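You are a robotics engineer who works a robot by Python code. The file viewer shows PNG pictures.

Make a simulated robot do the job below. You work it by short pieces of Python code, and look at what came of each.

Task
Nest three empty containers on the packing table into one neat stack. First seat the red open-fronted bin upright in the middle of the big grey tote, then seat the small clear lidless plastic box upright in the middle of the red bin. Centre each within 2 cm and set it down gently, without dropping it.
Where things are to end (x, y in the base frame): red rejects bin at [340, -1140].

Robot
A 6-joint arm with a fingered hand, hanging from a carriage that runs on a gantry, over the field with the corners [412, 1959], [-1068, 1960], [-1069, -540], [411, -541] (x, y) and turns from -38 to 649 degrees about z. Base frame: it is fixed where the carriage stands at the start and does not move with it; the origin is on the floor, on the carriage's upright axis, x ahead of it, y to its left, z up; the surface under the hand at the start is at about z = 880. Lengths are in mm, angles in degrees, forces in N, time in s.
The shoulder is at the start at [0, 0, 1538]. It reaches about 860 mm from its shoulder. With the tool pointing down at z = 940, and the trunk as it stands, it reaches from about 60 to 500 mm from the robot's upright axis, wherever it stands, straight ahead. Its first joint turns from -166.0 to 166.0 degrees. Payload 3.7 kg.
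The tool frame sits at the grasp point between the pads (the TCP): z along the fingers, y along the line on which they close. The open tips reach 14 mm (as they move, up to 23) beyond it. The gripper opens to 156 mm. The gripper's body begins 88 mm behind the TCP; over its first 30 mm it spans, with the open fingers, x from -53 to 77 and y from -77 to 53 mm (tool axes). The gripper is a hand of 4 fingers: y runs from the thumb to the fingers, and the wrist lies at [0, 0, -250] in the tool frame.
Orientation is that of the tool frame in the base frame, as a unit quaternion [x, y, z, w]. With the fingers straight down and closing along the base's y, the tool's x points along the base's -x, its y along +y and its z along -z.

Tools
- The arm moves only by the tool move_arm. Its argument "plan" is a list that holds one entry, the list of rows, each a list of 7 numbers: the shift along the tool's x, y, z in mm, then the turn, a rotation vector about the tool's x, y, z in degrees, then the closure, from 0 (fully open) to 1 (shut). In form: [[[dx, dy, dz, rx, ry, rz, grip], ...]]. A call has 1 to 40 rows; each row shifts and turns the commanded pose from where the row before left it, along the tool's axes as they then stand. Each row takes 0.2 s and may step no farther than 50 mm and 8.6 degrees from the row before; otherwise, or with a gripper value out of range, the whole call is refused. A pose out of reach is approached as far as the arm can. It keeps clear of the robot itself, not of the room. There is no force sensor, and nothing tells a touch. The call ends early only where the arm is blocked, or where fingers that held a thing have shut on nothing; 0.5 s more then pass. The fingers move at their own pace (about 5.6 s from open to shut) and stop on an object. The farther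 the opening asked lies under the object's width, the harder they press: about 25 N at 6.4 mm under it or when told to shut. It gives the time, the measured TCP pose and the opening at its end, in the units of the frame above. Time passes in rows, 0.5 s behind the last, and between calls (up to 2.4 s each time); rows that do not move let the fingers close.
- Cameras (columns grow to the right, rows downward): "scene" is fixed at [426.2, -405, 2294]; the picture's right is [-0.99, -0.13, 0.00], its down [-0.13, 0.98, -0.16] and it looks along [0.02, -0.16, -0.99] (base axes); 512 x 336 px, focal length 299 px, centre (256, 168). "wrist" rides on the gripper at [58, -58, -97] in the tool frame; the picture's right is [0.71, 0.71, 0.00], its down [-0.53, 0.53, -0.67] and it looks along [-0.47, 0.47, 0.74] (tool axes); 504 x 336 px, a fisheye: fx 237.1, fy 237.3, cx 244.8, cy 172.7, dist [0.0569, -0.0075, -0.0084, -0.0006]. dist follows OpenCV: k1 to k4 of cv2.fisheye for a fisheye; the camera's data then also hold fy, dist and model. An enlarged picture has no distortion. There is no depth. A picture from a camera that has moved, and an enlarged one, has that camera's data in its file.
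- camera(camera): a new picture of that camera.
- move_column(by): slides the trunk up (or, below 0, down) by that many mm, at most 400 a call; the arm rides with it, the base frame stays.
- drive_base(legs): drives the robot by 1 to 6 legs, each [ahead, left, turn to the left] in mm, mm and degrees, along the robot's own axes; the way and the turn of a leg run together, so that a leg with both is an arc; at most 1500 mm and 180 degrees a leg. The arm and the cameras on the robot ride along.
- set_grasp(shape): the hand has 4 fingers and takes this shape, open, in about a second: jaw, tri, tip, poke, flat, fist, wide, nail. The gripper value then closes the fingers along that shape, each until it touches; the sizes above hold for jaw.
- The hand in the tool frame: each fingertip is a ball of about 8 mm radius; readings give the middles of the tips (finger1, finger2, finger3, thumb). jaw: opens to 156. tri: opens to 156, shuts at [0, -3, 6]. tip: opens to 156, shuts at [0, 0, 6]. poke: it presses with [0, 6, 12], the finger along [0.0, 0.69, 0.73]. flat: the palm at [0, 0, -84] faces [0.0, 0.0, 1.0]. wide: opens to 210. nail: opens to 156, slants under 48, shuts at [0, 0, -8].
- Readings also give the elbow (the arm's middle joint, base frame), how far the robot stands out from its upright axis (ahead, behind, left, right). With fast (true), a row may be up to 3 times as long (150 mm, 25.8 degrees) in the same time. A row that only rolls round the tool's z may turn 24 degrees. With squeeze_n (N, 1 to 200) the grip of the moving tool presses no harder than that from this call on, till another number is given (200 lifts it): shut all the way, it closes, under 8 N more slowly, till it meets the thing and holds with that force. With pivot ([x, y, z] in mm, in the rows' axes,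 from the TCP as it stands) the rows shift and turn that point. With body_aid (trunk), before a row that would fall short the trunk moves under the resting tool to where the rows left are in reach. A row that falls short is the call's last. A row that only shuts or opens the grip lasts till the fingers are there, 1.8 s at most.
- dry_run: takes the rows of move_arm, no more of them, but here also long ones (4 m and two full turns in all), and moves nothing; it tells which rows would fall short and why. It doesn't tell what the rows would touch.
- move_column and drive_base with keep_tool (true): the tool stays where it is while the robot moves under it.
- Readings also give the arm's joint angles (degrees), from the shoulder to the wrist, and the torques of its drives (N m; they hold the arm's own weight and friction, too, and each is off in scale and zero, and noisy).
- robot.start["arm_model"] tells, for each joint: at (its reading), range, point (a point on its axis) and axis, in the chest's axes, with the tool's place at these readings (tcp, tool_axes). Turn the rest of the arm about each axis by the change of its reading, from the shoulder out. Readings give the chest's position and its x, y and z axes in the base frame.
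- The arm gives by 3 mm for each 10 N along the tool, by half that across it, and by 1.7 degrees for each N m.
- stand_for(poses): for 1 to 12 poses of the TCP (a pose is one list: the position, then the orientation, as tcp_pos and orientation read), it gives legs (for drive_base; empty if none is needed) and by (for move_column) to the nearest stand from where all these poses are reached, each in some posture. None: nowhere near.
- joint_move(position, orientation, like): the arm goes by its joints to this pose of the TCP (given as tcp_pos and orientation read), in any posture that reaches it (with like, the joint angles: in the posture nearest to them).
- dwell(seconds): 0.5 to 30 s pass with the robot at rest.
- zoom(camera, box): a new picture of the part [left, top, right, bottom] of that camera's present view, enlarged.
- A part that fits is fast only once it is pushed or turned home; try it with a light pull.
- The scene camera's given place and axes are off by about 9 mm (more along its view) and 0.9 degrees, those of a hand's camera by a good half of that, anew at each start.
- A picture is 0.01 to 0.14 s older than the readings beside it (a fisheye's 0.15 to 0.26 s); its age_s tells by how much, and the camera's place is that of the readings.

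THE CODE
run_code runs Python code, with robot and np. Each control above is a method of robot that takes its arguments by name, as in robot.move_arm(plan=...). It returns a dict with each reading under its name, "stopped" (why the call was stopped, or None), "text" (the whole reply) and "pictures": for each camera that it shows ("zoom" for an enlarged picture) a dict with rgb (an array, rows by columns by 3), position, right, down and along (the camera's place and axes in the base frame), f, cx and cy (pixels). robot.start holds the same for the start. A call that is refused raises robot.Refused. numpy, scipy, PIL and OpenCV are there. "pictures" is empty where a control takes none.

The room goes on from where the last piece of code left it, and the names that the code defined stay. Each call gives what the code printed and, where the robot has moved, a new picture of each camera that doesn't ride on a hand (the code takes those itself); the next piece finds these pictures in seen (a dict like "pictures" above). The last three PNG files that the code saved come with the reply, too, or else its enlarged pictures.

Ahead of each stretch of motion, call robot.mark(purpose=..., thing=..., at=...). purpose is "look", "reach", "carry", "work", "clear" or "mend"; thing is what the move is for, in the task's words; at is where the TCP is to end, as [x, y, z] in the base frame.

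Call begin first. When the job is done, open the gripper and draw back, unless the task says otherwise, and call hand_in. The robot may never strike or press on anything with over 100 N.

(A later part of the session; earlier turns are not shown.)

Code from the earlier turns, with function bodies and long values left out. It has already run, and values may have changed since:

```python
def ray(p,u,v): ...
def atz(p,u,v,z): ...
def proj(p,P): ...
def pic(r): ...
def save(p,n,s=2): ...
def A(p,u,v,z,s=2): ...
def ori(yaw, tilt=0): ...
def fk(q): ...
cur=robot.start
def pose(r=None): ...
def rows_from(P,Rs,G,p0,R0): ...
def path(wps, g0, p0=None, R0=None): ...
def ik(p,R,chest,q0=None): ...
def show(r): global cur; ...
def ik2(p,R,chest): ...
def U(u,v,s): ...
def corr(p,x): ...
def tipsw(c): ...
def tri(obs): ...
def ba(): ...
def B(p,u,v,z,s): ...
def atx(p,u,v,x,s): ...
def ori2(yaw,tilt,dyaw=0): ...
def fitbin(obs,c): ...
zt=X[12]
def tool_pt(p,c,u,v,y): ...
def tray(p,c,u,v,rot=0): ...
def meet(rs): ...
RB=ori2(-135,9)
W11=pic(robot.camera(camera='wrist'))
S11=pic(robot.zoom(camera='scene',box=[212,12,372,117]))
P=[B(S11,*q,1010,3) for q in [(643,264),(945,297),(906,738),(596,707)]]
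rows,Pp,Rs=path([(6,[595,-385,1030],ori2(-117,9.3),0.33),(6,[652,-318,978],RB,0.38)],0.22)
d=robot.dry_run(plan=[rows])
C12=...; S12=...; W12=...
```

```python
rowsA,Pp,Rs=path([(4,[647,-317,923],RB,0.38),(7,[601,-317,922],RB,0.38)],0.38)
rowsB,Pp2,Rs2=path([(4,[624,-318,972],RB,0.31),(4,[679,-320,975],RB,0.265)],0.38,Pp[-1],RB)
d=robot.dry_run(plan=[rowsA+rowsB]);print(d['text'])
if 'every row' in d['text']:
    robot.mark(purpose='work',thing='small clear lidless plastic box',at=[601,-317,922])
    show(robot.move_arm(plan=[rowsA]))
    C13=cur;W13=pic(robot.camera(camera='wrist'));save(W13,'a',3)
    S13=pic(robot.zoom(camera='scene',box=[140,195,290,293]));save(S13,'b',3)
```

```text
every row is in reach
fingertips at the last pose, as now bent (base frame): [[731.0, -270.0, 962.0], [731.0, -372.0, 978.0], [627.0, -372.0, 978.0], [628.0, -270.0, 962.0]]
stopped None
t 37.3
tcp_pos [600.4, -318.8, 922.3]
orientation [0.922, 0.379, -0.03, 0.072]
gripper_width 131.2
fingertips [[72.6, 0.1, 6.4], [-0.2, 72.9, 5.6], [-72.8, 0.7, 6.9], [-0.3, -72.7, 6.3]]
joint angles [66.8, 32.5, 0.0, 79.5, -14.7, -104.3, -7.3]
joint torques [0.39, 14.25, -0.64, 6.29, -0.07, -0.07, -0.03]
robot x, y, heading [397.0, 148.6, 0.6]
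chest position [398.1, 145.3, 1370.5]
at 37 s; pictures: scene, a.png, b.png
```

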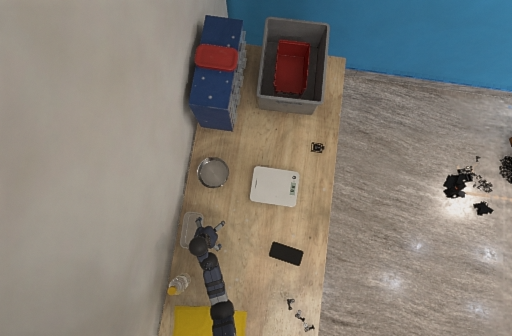

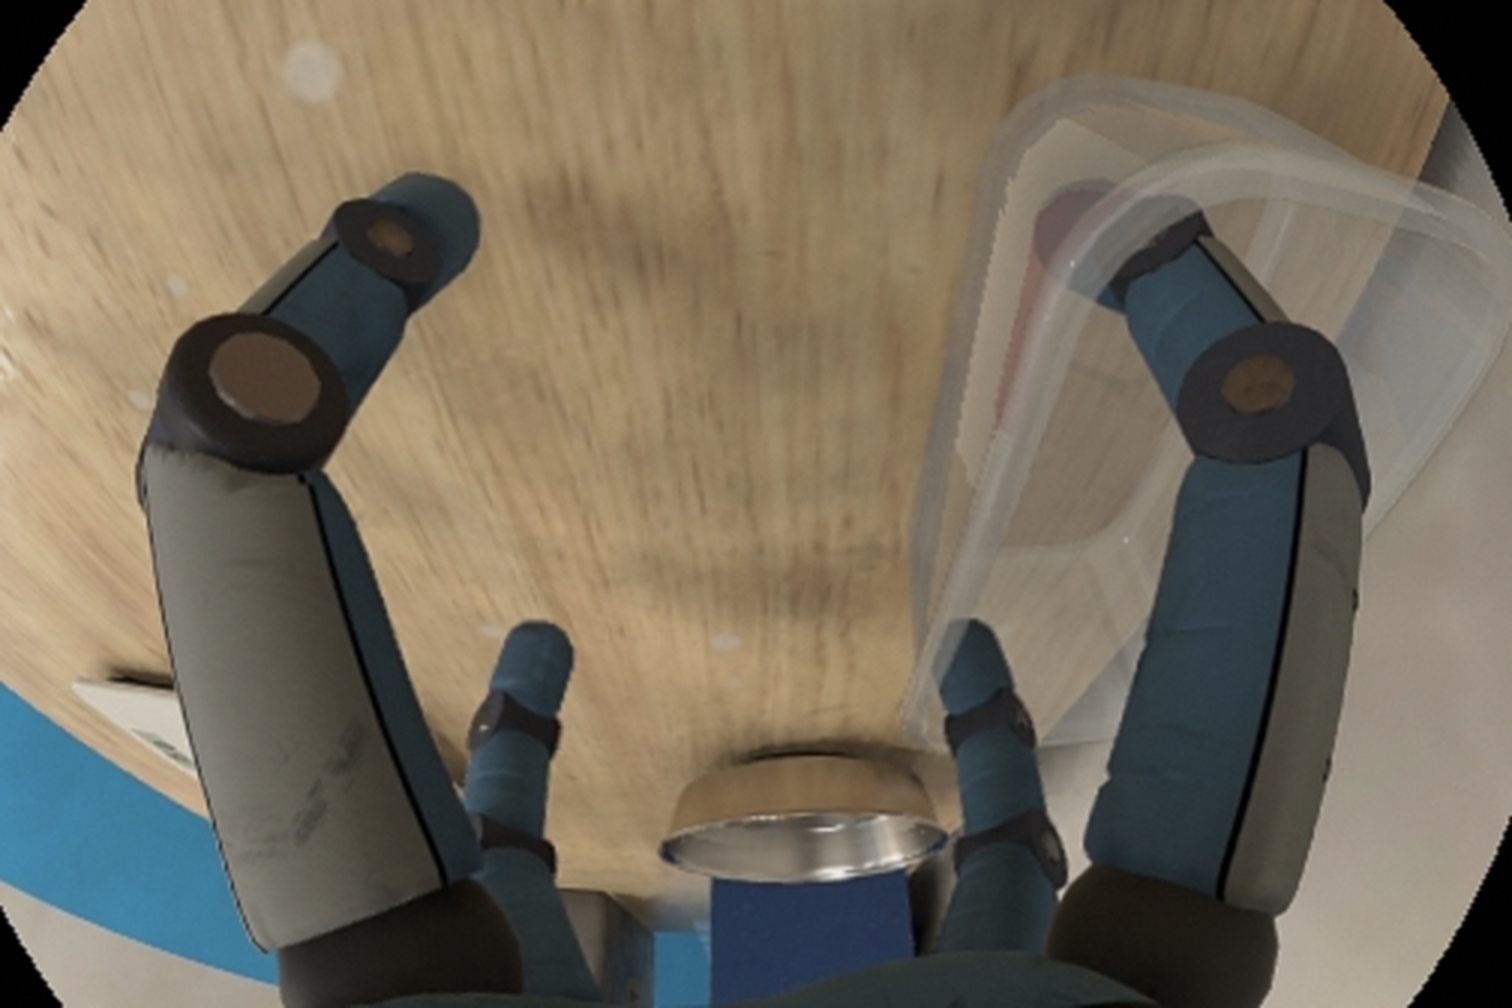

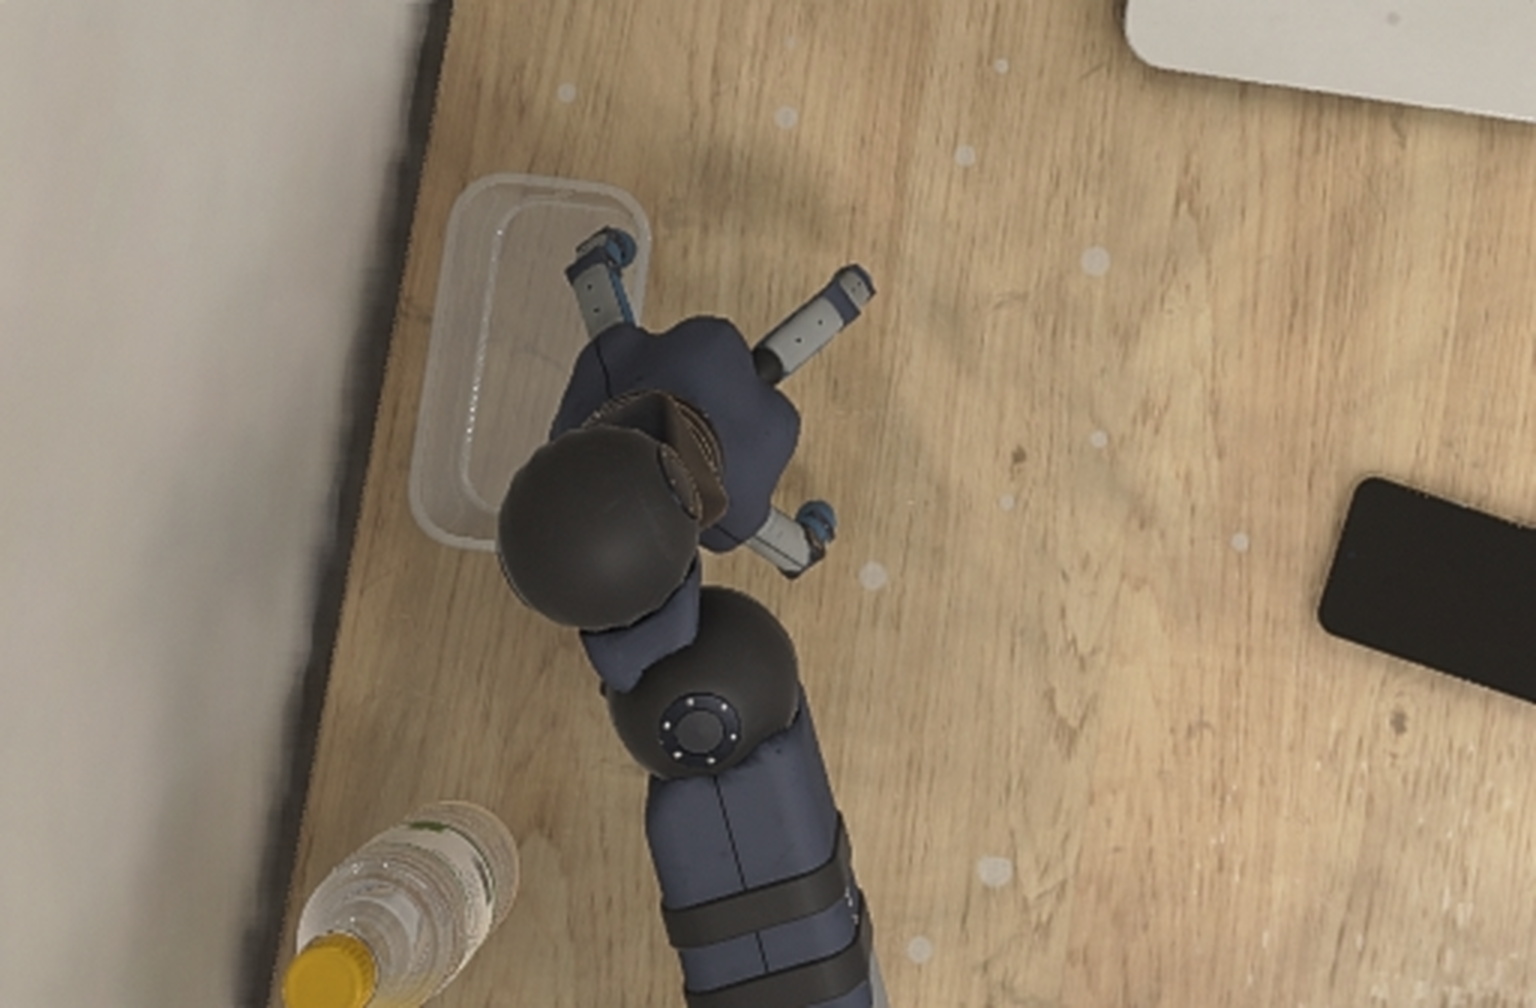

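```python
print('far side',B(S13,444,235,940,3),B(S13,409,480,940,3),'near',B(S13,652,240,940,3),'ends',B(S13,560,178,940,3),B(S13,485,552,940,3))
rowsB,Pp2,Rs2=path([(1,[607,-318,926],RB,0.38),(3,[632,-318,974],RB,0.30),(4,[680,-319,976],RB,0.265)],0.38)
d=robot.dry_run(plan=[rowsB]);print(d['text'])
if 'every row' in d['text']:
    robot.mark(purpose='reach',thing='small clear lidless plastic box',at=[680,-320,926])
    show(robot.move_arm(plan=[rowsB]))
    C14=cur;W14=pic(robot.camera(camera='wrist'));save(W14,'a',3)
    S14=pic(robot.zoom(camera='scene',box=[140,195,290,293]));save(S14,'b',3)
```

```text
far side [ 727.  -366.7  940. ] [ 723.  -261.6  940. ] near [ 636.5 -377.4  940. ] ends [ 681.1 -398.2  940. ] [ 685.1 -236.5  940. ]
every row is in reach
fingertips at the last pose, as now bent (base frame): [[732.0, -266.0, 963.0], [732.0, -368.0, 979.0], [629.0, -369.0, 979.0], [629.0, -267.0, 963.0]]
stopped None
t 39.3
tcp_pos [681.4, -316.3, 977.8]
orientation [0.921, 0.383, -0.03, 0.07]
gripper_width 153.5
fingertips [[85.8, 0.1, 5.8], [-0.2, 85.3, 6.5], [-85.1, 0.2, 6.2], [0.6, -85.0, 5.7]]
joint angles [58.6, 42.6, 0.0, 72.5, -15.2, -108.2, 0.6]
joint torques [0.58, 16.4, -0.13, 5.91, 0.05, -0.03, -0.01]
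robot x, y, heading [397.0, 148.6, 0.6]
chest position [398.0, 145.3, 1370.5]
at 39 s; pictures: scene, a.png, b.png
```

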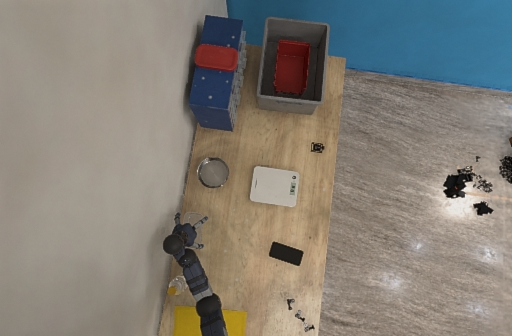

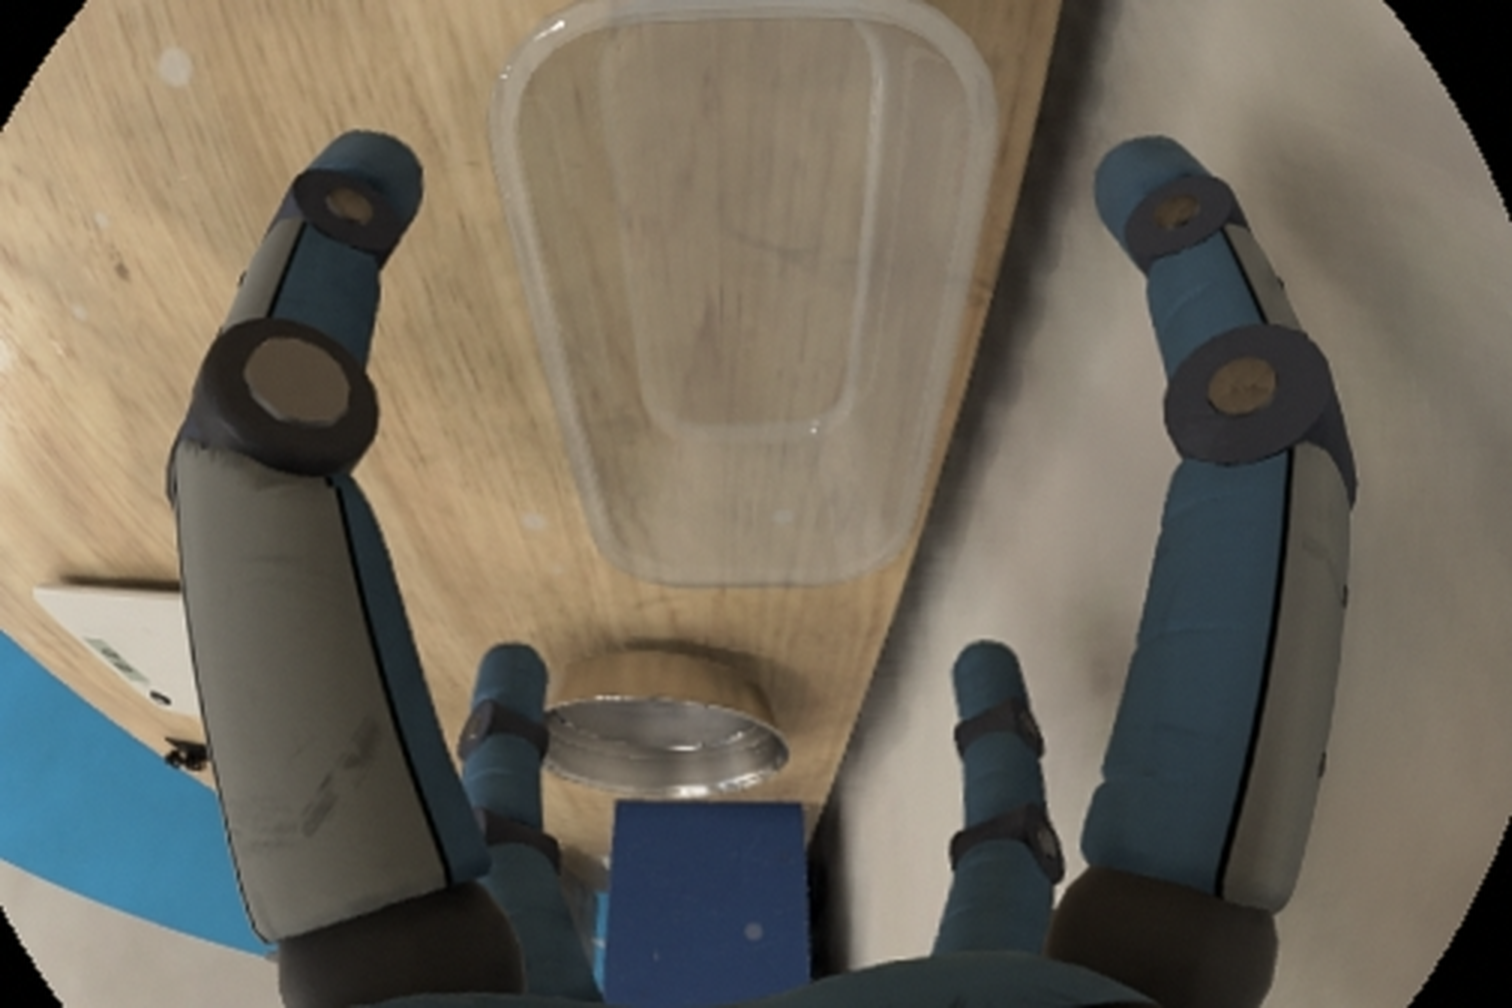

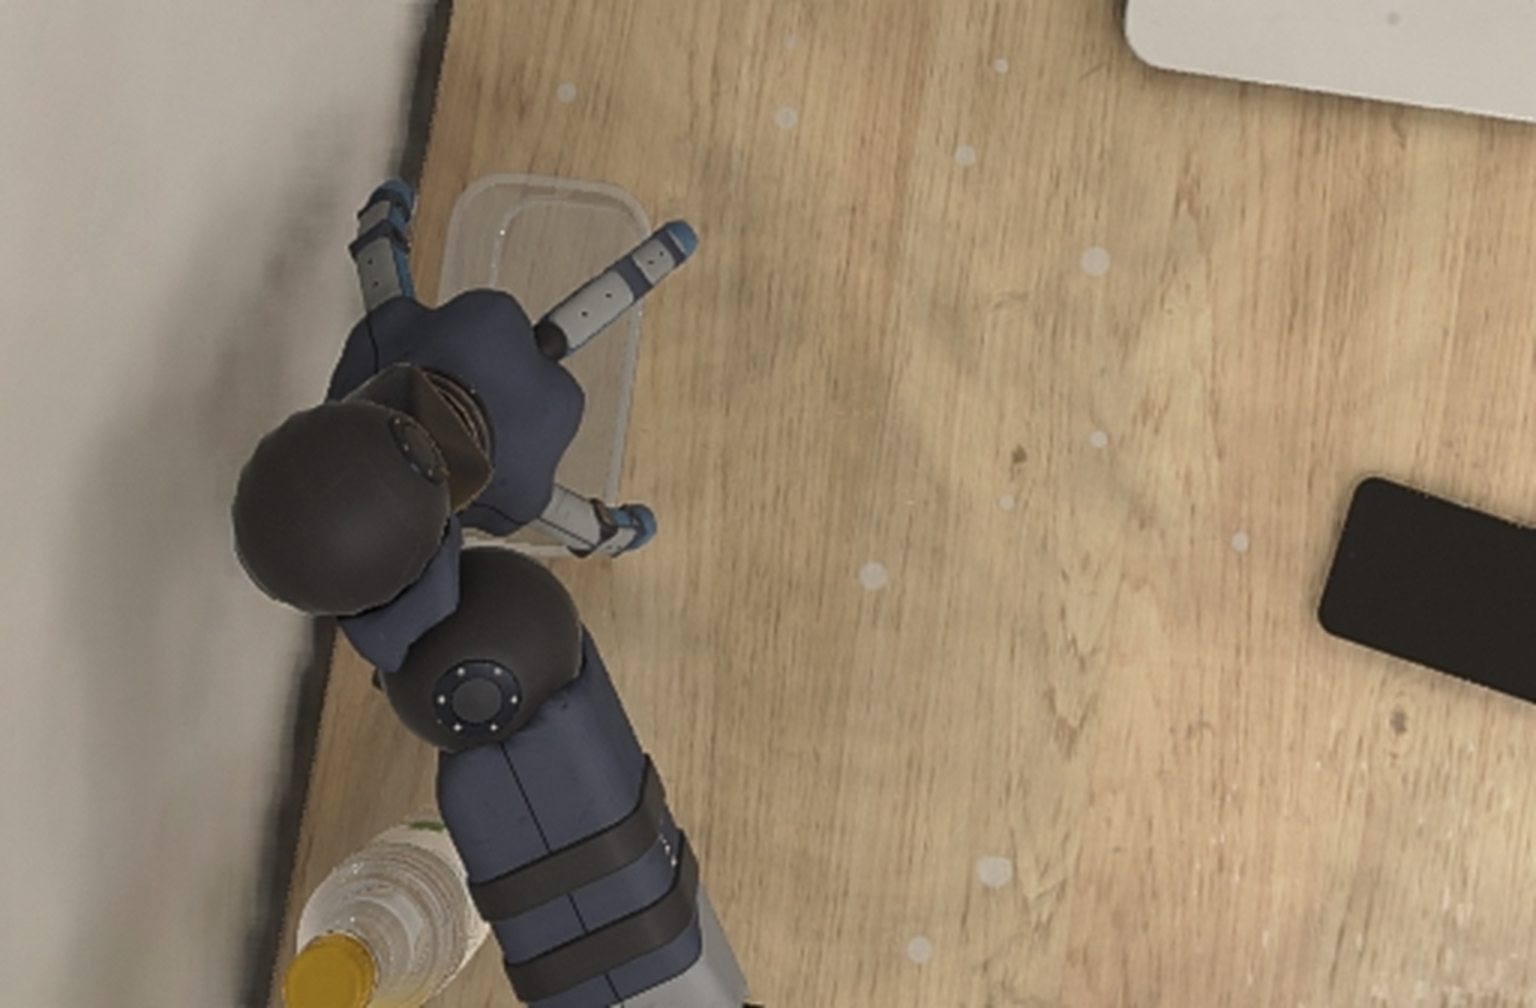

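```python
print('near side',B(W14,497,180,940,3),B(W14,582,500,940,3),'far side',B(W14,995,180,940,3),B(W14,920,500,940,3),'end',B(W14,750,587,940,3))
RB2=ori2(-135,9,1.8)
rows,Pp,Rs=path([(6,[680.5,-319,926],RB2,0.275)],0.265)
rows+=[[0,0,0,0,0,0,0.5]]
d=robot.dry_run(plan=[rows]);print(d['text'])
if 'every row' in d['text']:
    show(robot.move_arm(plan=[rows],squeeze_n=8))
    C15=cur;W15=pic(robot.camera(camera='wrist'));save(W15,'a',3)
    S15=pic(robot.zoom(camera='scene',box=[140,195,290,293]));save(S15,'b',3)
```

```text
near side [ 633.9 -270.4  940. ] [ 636.6 -358.1  940. ] far side [ 723.1 -269.9  940. ] [ 724.9 -357.9  940. ] end [ 681.1 -398.1  940. ]
every row is in reach
fingertips at the last pose, as now bent (base frame): [[738.0, -259.0, 910.0], [742.0, -378.0, 929.0], [622.0, -382.0, 929.0], [618.0, -263.0, 910.0]]
stopped None
t 42.3
tcp_pos [679.7, -318.7, 924.6]
orientation [0.915, 0.395, -0.029, 0.076]
gripper_width 124.3
fingertips [[65.3, 1.3, 5.6], [1.4, 68.1, 7.3], [-68.0, -1.3, 7.0], [0.2, -71.4, 7.1]]
joint angles [61.0, 41.7, 0.0, 63.4, -31.5, -98.0, 13.4]
joint torques [-0.46, 16.52, -0.37, 6.52, 0.0, -0.03, -0.09]
robot x, y, heading [397.0, 148.6, 0.6]
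chest position [398.0, 145.3, 1370.5]
at 42 s; pictures: scene, a.png, b.png
```

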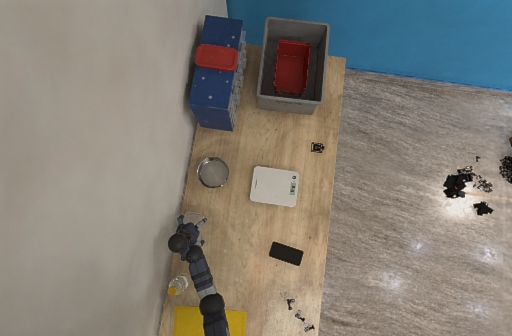

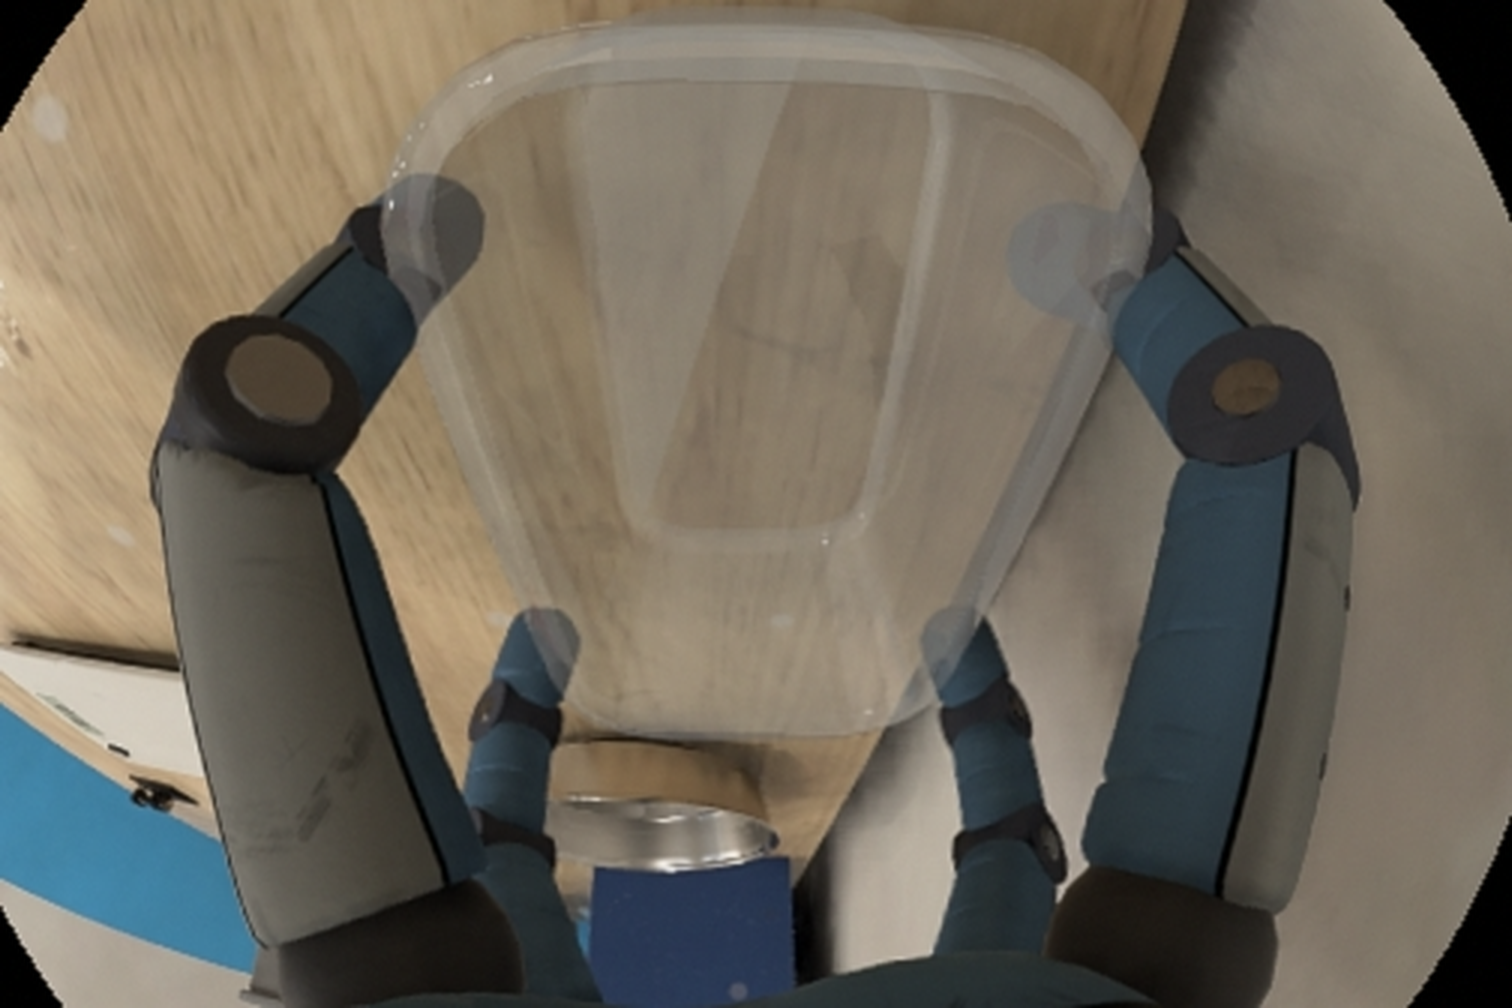

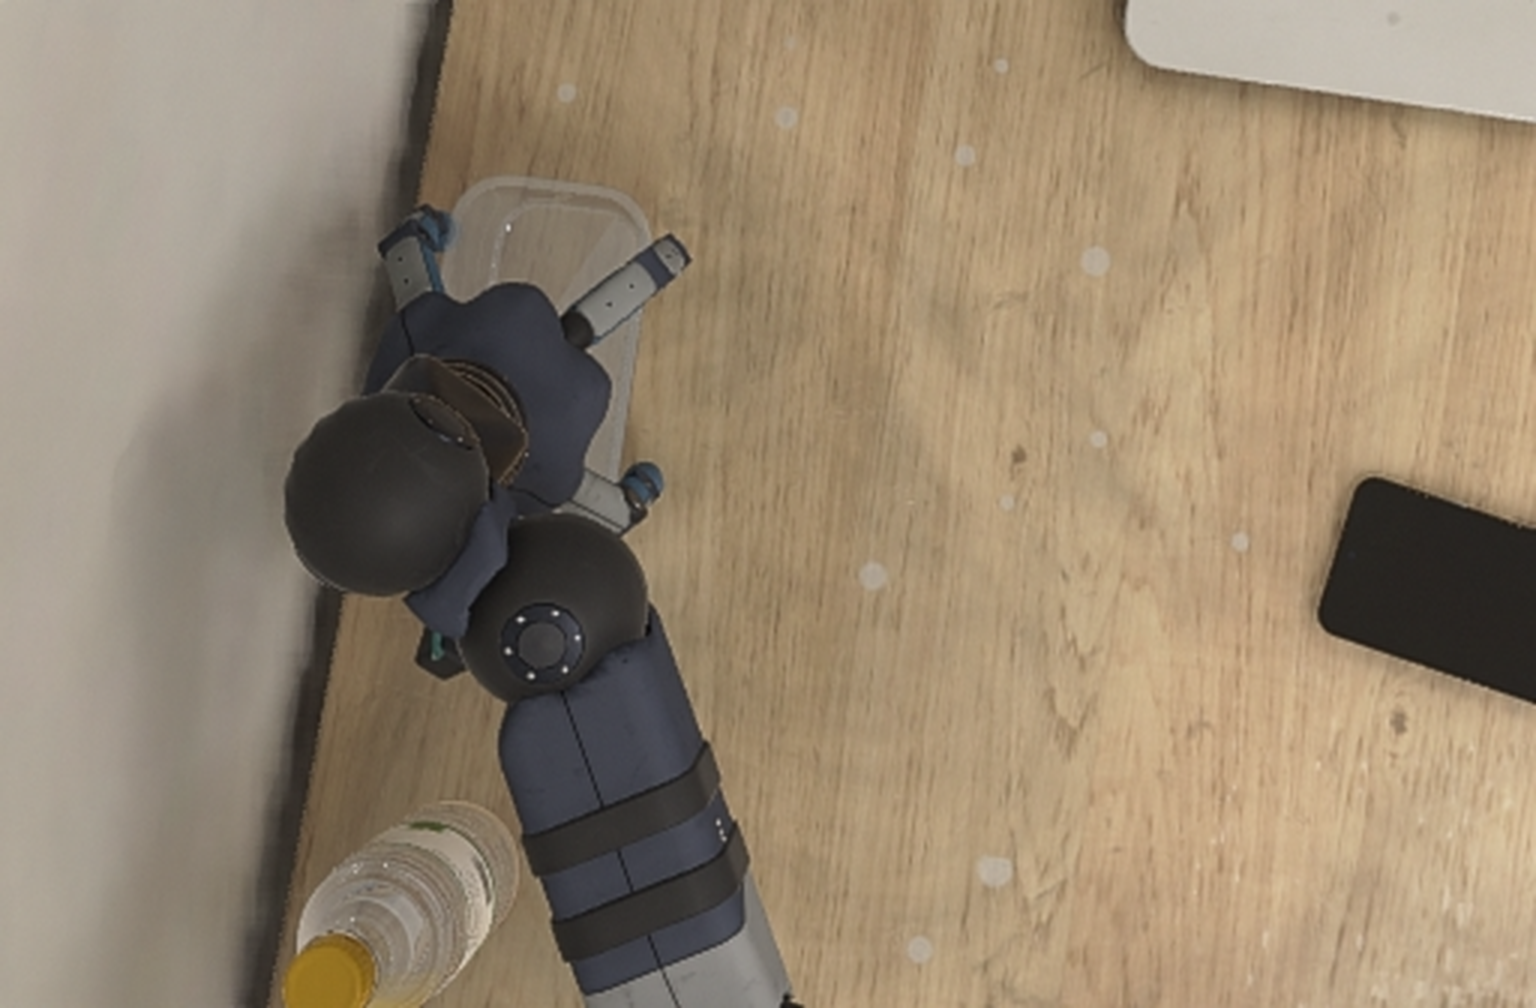

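```python
robot.mark(purpose='carry',thing='small clear lidless plastic box',at=[336,-1142,935])
show(robot.move_column(by=100))
C16=cur;W16=pic(robot.camera(camera='wrist'));save(W16,'a',3)
```

```text
stopped None
t 44.0
tcp_pos [680.3, -318.7, 1026.9]
orientation [0.915, 0.395, -0.029, 0.075]
gripper_width 123.9
fingertips [[66.9, -0.5, 6.5], [1.4, 68.1, 7.3], [-68.0, -1.3, 7.0], [0.3, -72.8, 6.5]]
joint angles [60.9, 41.6, 0.0, 63.6, -31.0, -98.2, 13.0]
joint torques [-0.61, 17.68, -0.24, 6.48, 0.14, -0.1, -0.08]
robot x, y, heading [397.0, 148.6, 0.6]
chest position [397.9, 144.9, 1470.0]
at 44 s; pictures: scene, a.png
```

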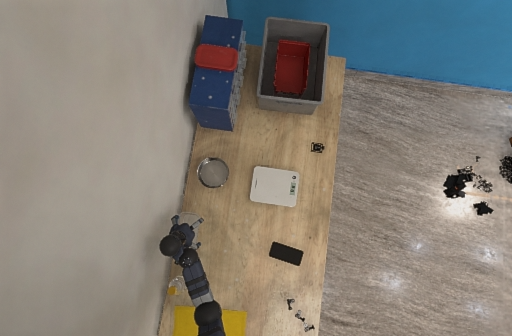

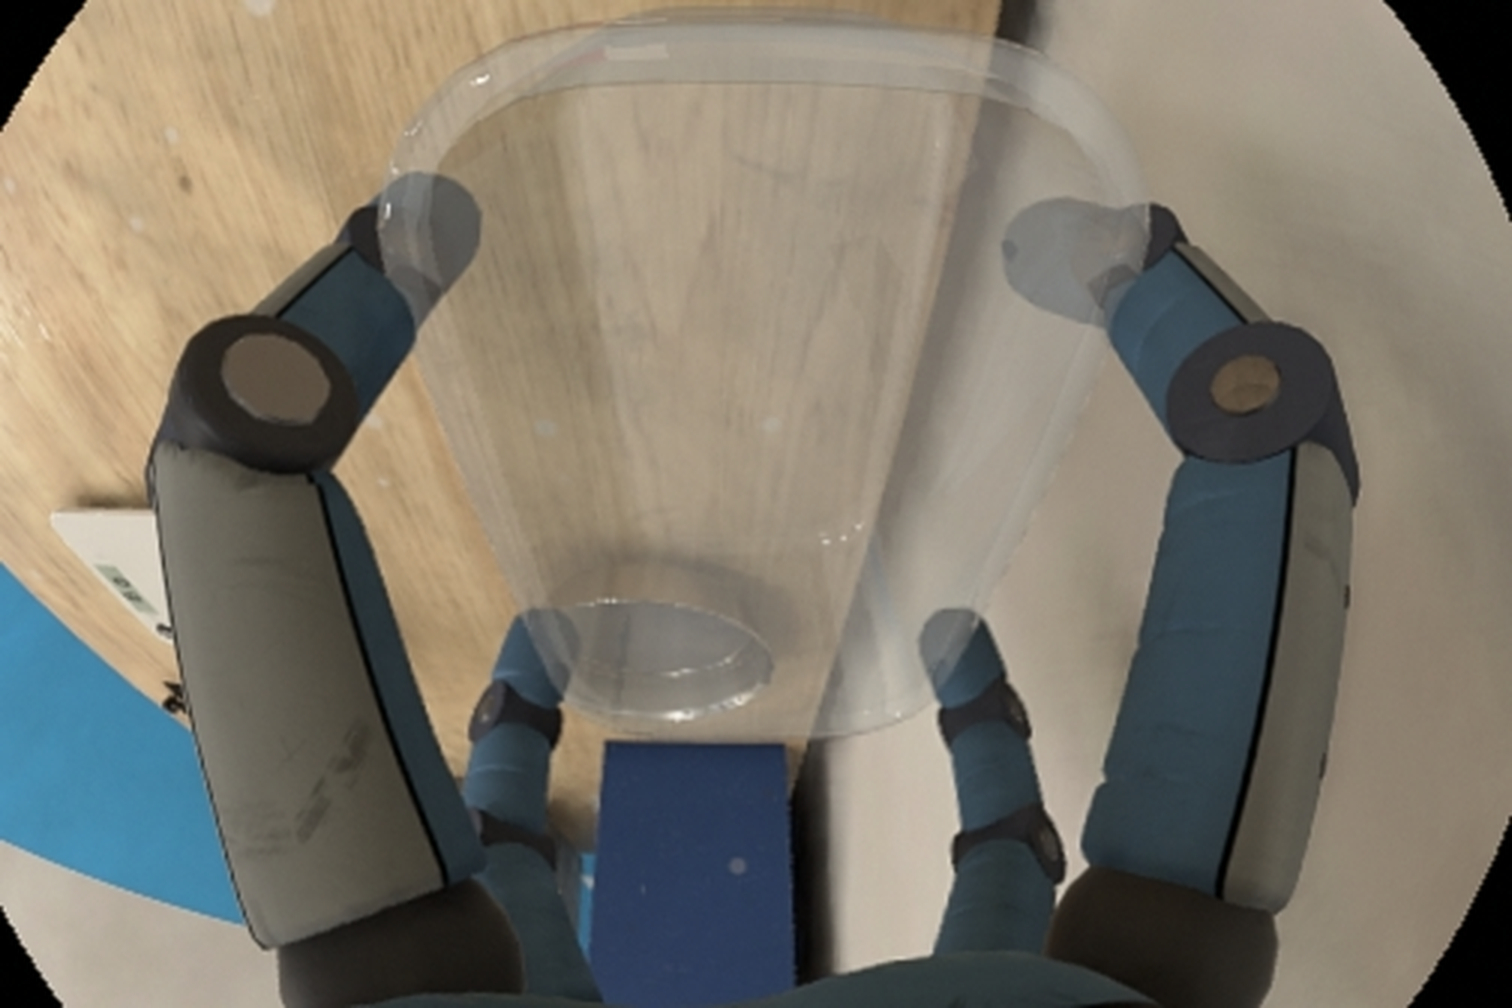

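```python
ch=np.array(cur['chest position'])
rows,Pp,Rs=path([(10,ch+[85,-599,-310],RB2,0.5)],0.5)
print(ik(Pp[-1],RB2,ch),ik(Pp[-1]-[0,0,35],RB2,ch))
d=robot.dry_run(plan=[rows]);print(d['text'])
if 'every row' in d['text']:
    show(robot.move_arm(plan=[rows]))
    if cur['stopped'] is None and cur['gripper_width']>118:
        dv=np.array([336,-1142])-cur['tcp_pos'][:2];h=np.radians(cur['robot x, y, heading'][2])
        leg=[float(dv[0]*np.cos(h)+dv[1]*np.sin(h)),float(-dv[0]*np.sin(h)+dv[1]*np.cos(h)),0];print(leg)
        show(robot.drive_base(legs=[leg]))
    C17=cur;W17=pic(robot.camera(camera='wrist'));save(W17,'a',3)
    S17=pic(robot.zoom(camera='scene',box=[212,12,372,117]));save(S17,'b',3)
```

```text
(array([  82. ,   59.5,   -0. ,   55.2,   -3.6, -105.8,  -35.4]), np.float64(2.710526329971409e-13)) (array([  82.1,   57.3,   -0. ,   52.4,   -5.1, -100.8,  -34. ]), np.float64(5.107067241127595e-13))
every row is in reach
fingertips at the last pose, as now bent (base frame): [[528.0, -407.0, 1145.0], [534.0, -501.0, 1160.0], [435.0, -504.0, 1160.0], [430.0, -407.0, 1144.0]]
stopped None
t 46.5
tcp_pos [484.2, -452.5, 1158.5]
orientation [0.915, 0.396, -0.029, 0.075]
gripper_width 124.3
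fingertips [[66.9, -0.5, 6.5], [0.4, 68.1, 7.2], [-68.0, -1.3, 7.0], [0.3, -72.8, 6.5]]
joint angles [82.0, 59.2, 0.0, 55.5, -3.5, -105.6, -35.3]
joint torques [-0.13, 20.26, -0.24, 6.0, -0.1, 0.15, -0.05]
robot x, y, heading [397.0, 148.6, 0.6]
chest position [397.9, 145.0, 1470.0]
[-155.41216924812036, -687.910275871493, 0]
stopped None
t 50.4
tcp_pos [345.6, -1138.3, 1159.5]
orientation [0.912, 0.403, -0.028, 0.075]
gripper_width 124.2
fingertips [[66.9, -0.5, 6.5], [0.4, 68.1, 7.2], [-68.0, -1.3, 7.0], [0.3, -72.8, 6.5]]
joint angles [82.0, 59.3, 0.0, 55.4, -3.6, -105.6, -35.2]
joint torques [0.13, 19.83, -0.25, 6.54, -0.17, 0.07, 0.01]
robot x, y, heading [251.4, -541.9, 1.3]
chest position [249.9, -539.3, 1470.7]
at 50 s; pictures: scene, a.png, b.png
```

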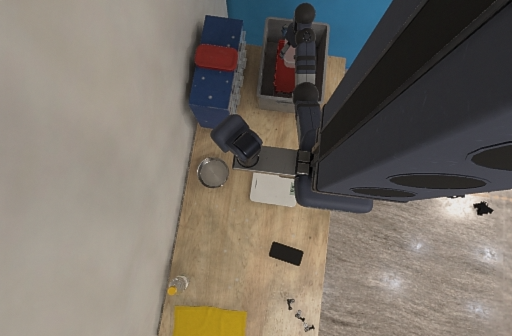

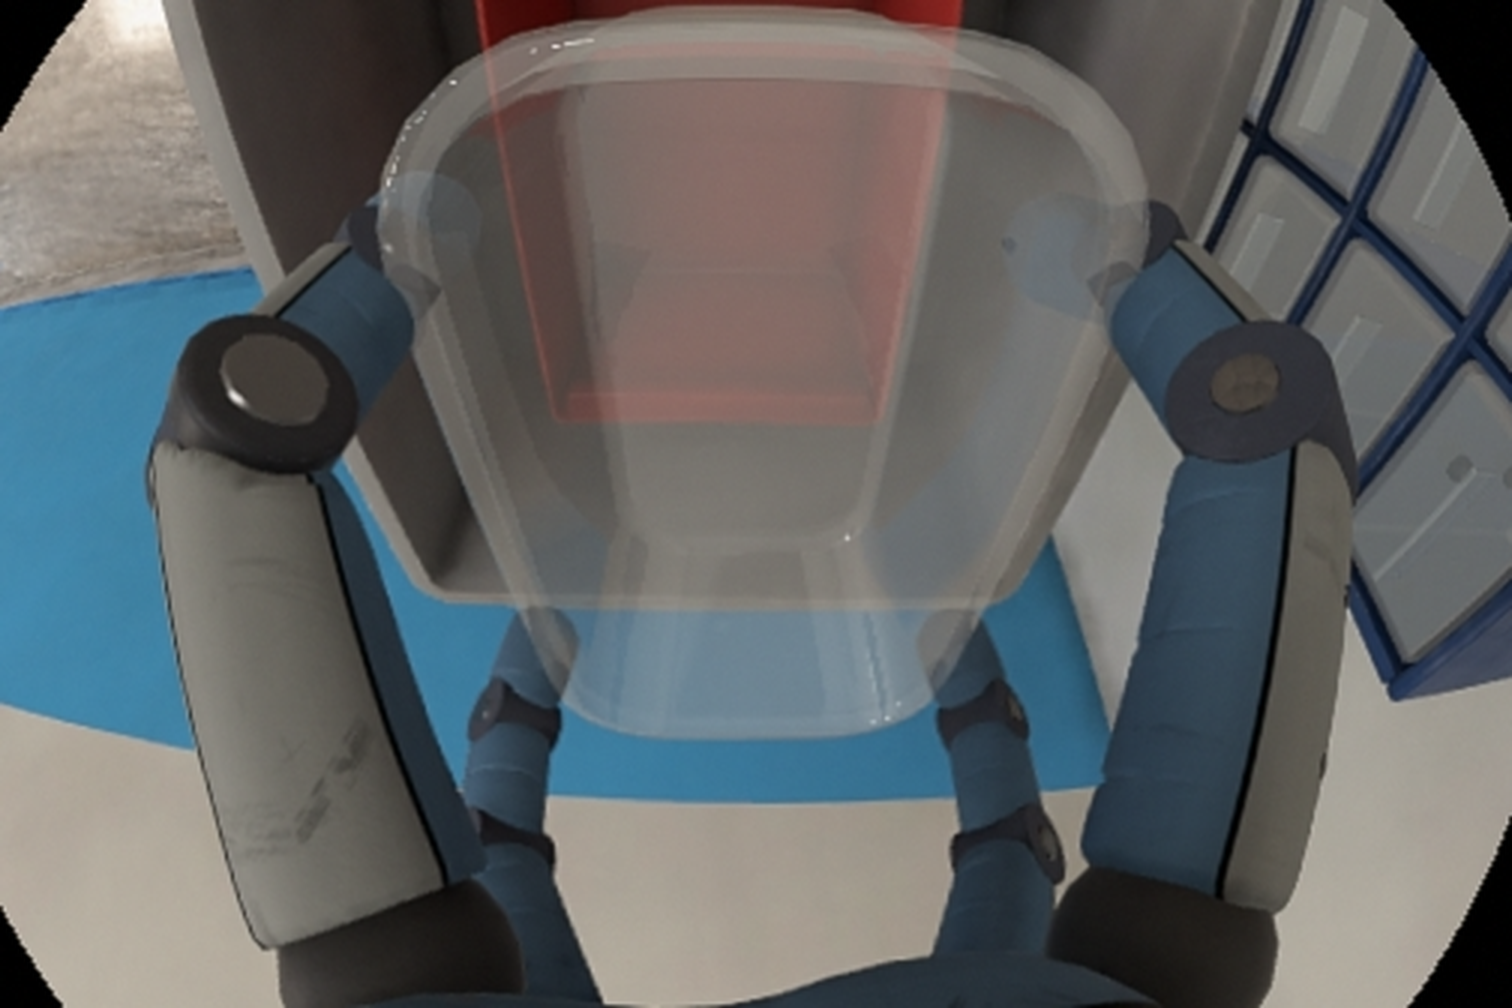

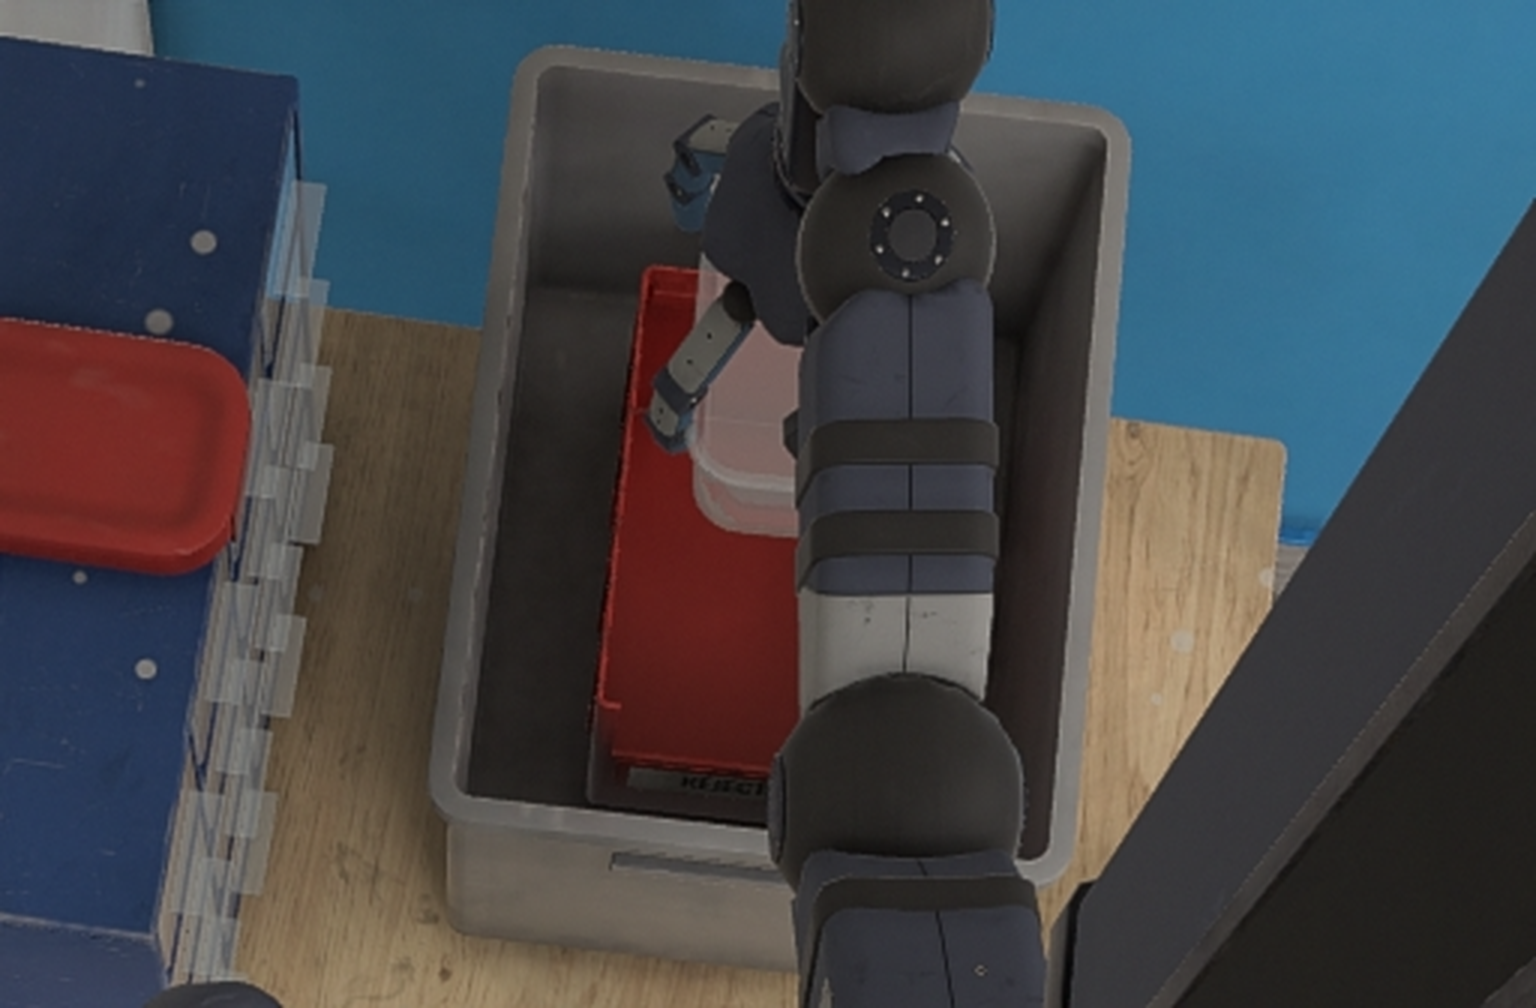

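```python
print(B(W17,556,421,1010,3),B(W17,881,426,1010,3),B(W17,474,5,1010,3),B(W17,962,5,1010,3))
show(robot.move_column(by=-112))
C18=cur;W18=pic(robot.camera(camera='wrist'));save(W18,'a',3)
S18=pic(robot.zoom(camera='scene',box=[212,12,372,117]));save(S18,'b',3)
```

```text
[  266.7 -1259.4  1010. ] [  414. -1256.  1010.] [  259.7 -1080.8  1010. ] [  408.3 -1075.4  1010. ]
stopped None
t 52.4
tcp_pos [345.9, -1138.0, 1048.6]
orientation [0.912, 0.403, -0.029, 0.075]
gripper_width 124.3
fingertips [[67.8, -0.2, 7.8], [0.4, 68.1, 7.2], [-68.0, -1.3, 7.0], [0.3, -72.8, 6.5]]
joint angles [82.0, 59.4, 0.0, 55.5, -3.5, -105.7, -35.2]
joint torques [-0.83, 19.53, -0.11, 6.13, -0.21, 0.23, 0.05]
robot x, y, heading [251.6, -544.2, 1.1]
chest position [250.6, -538.9, 1359.6]
at 52 s; pictures: scene, a.png, b.png
```

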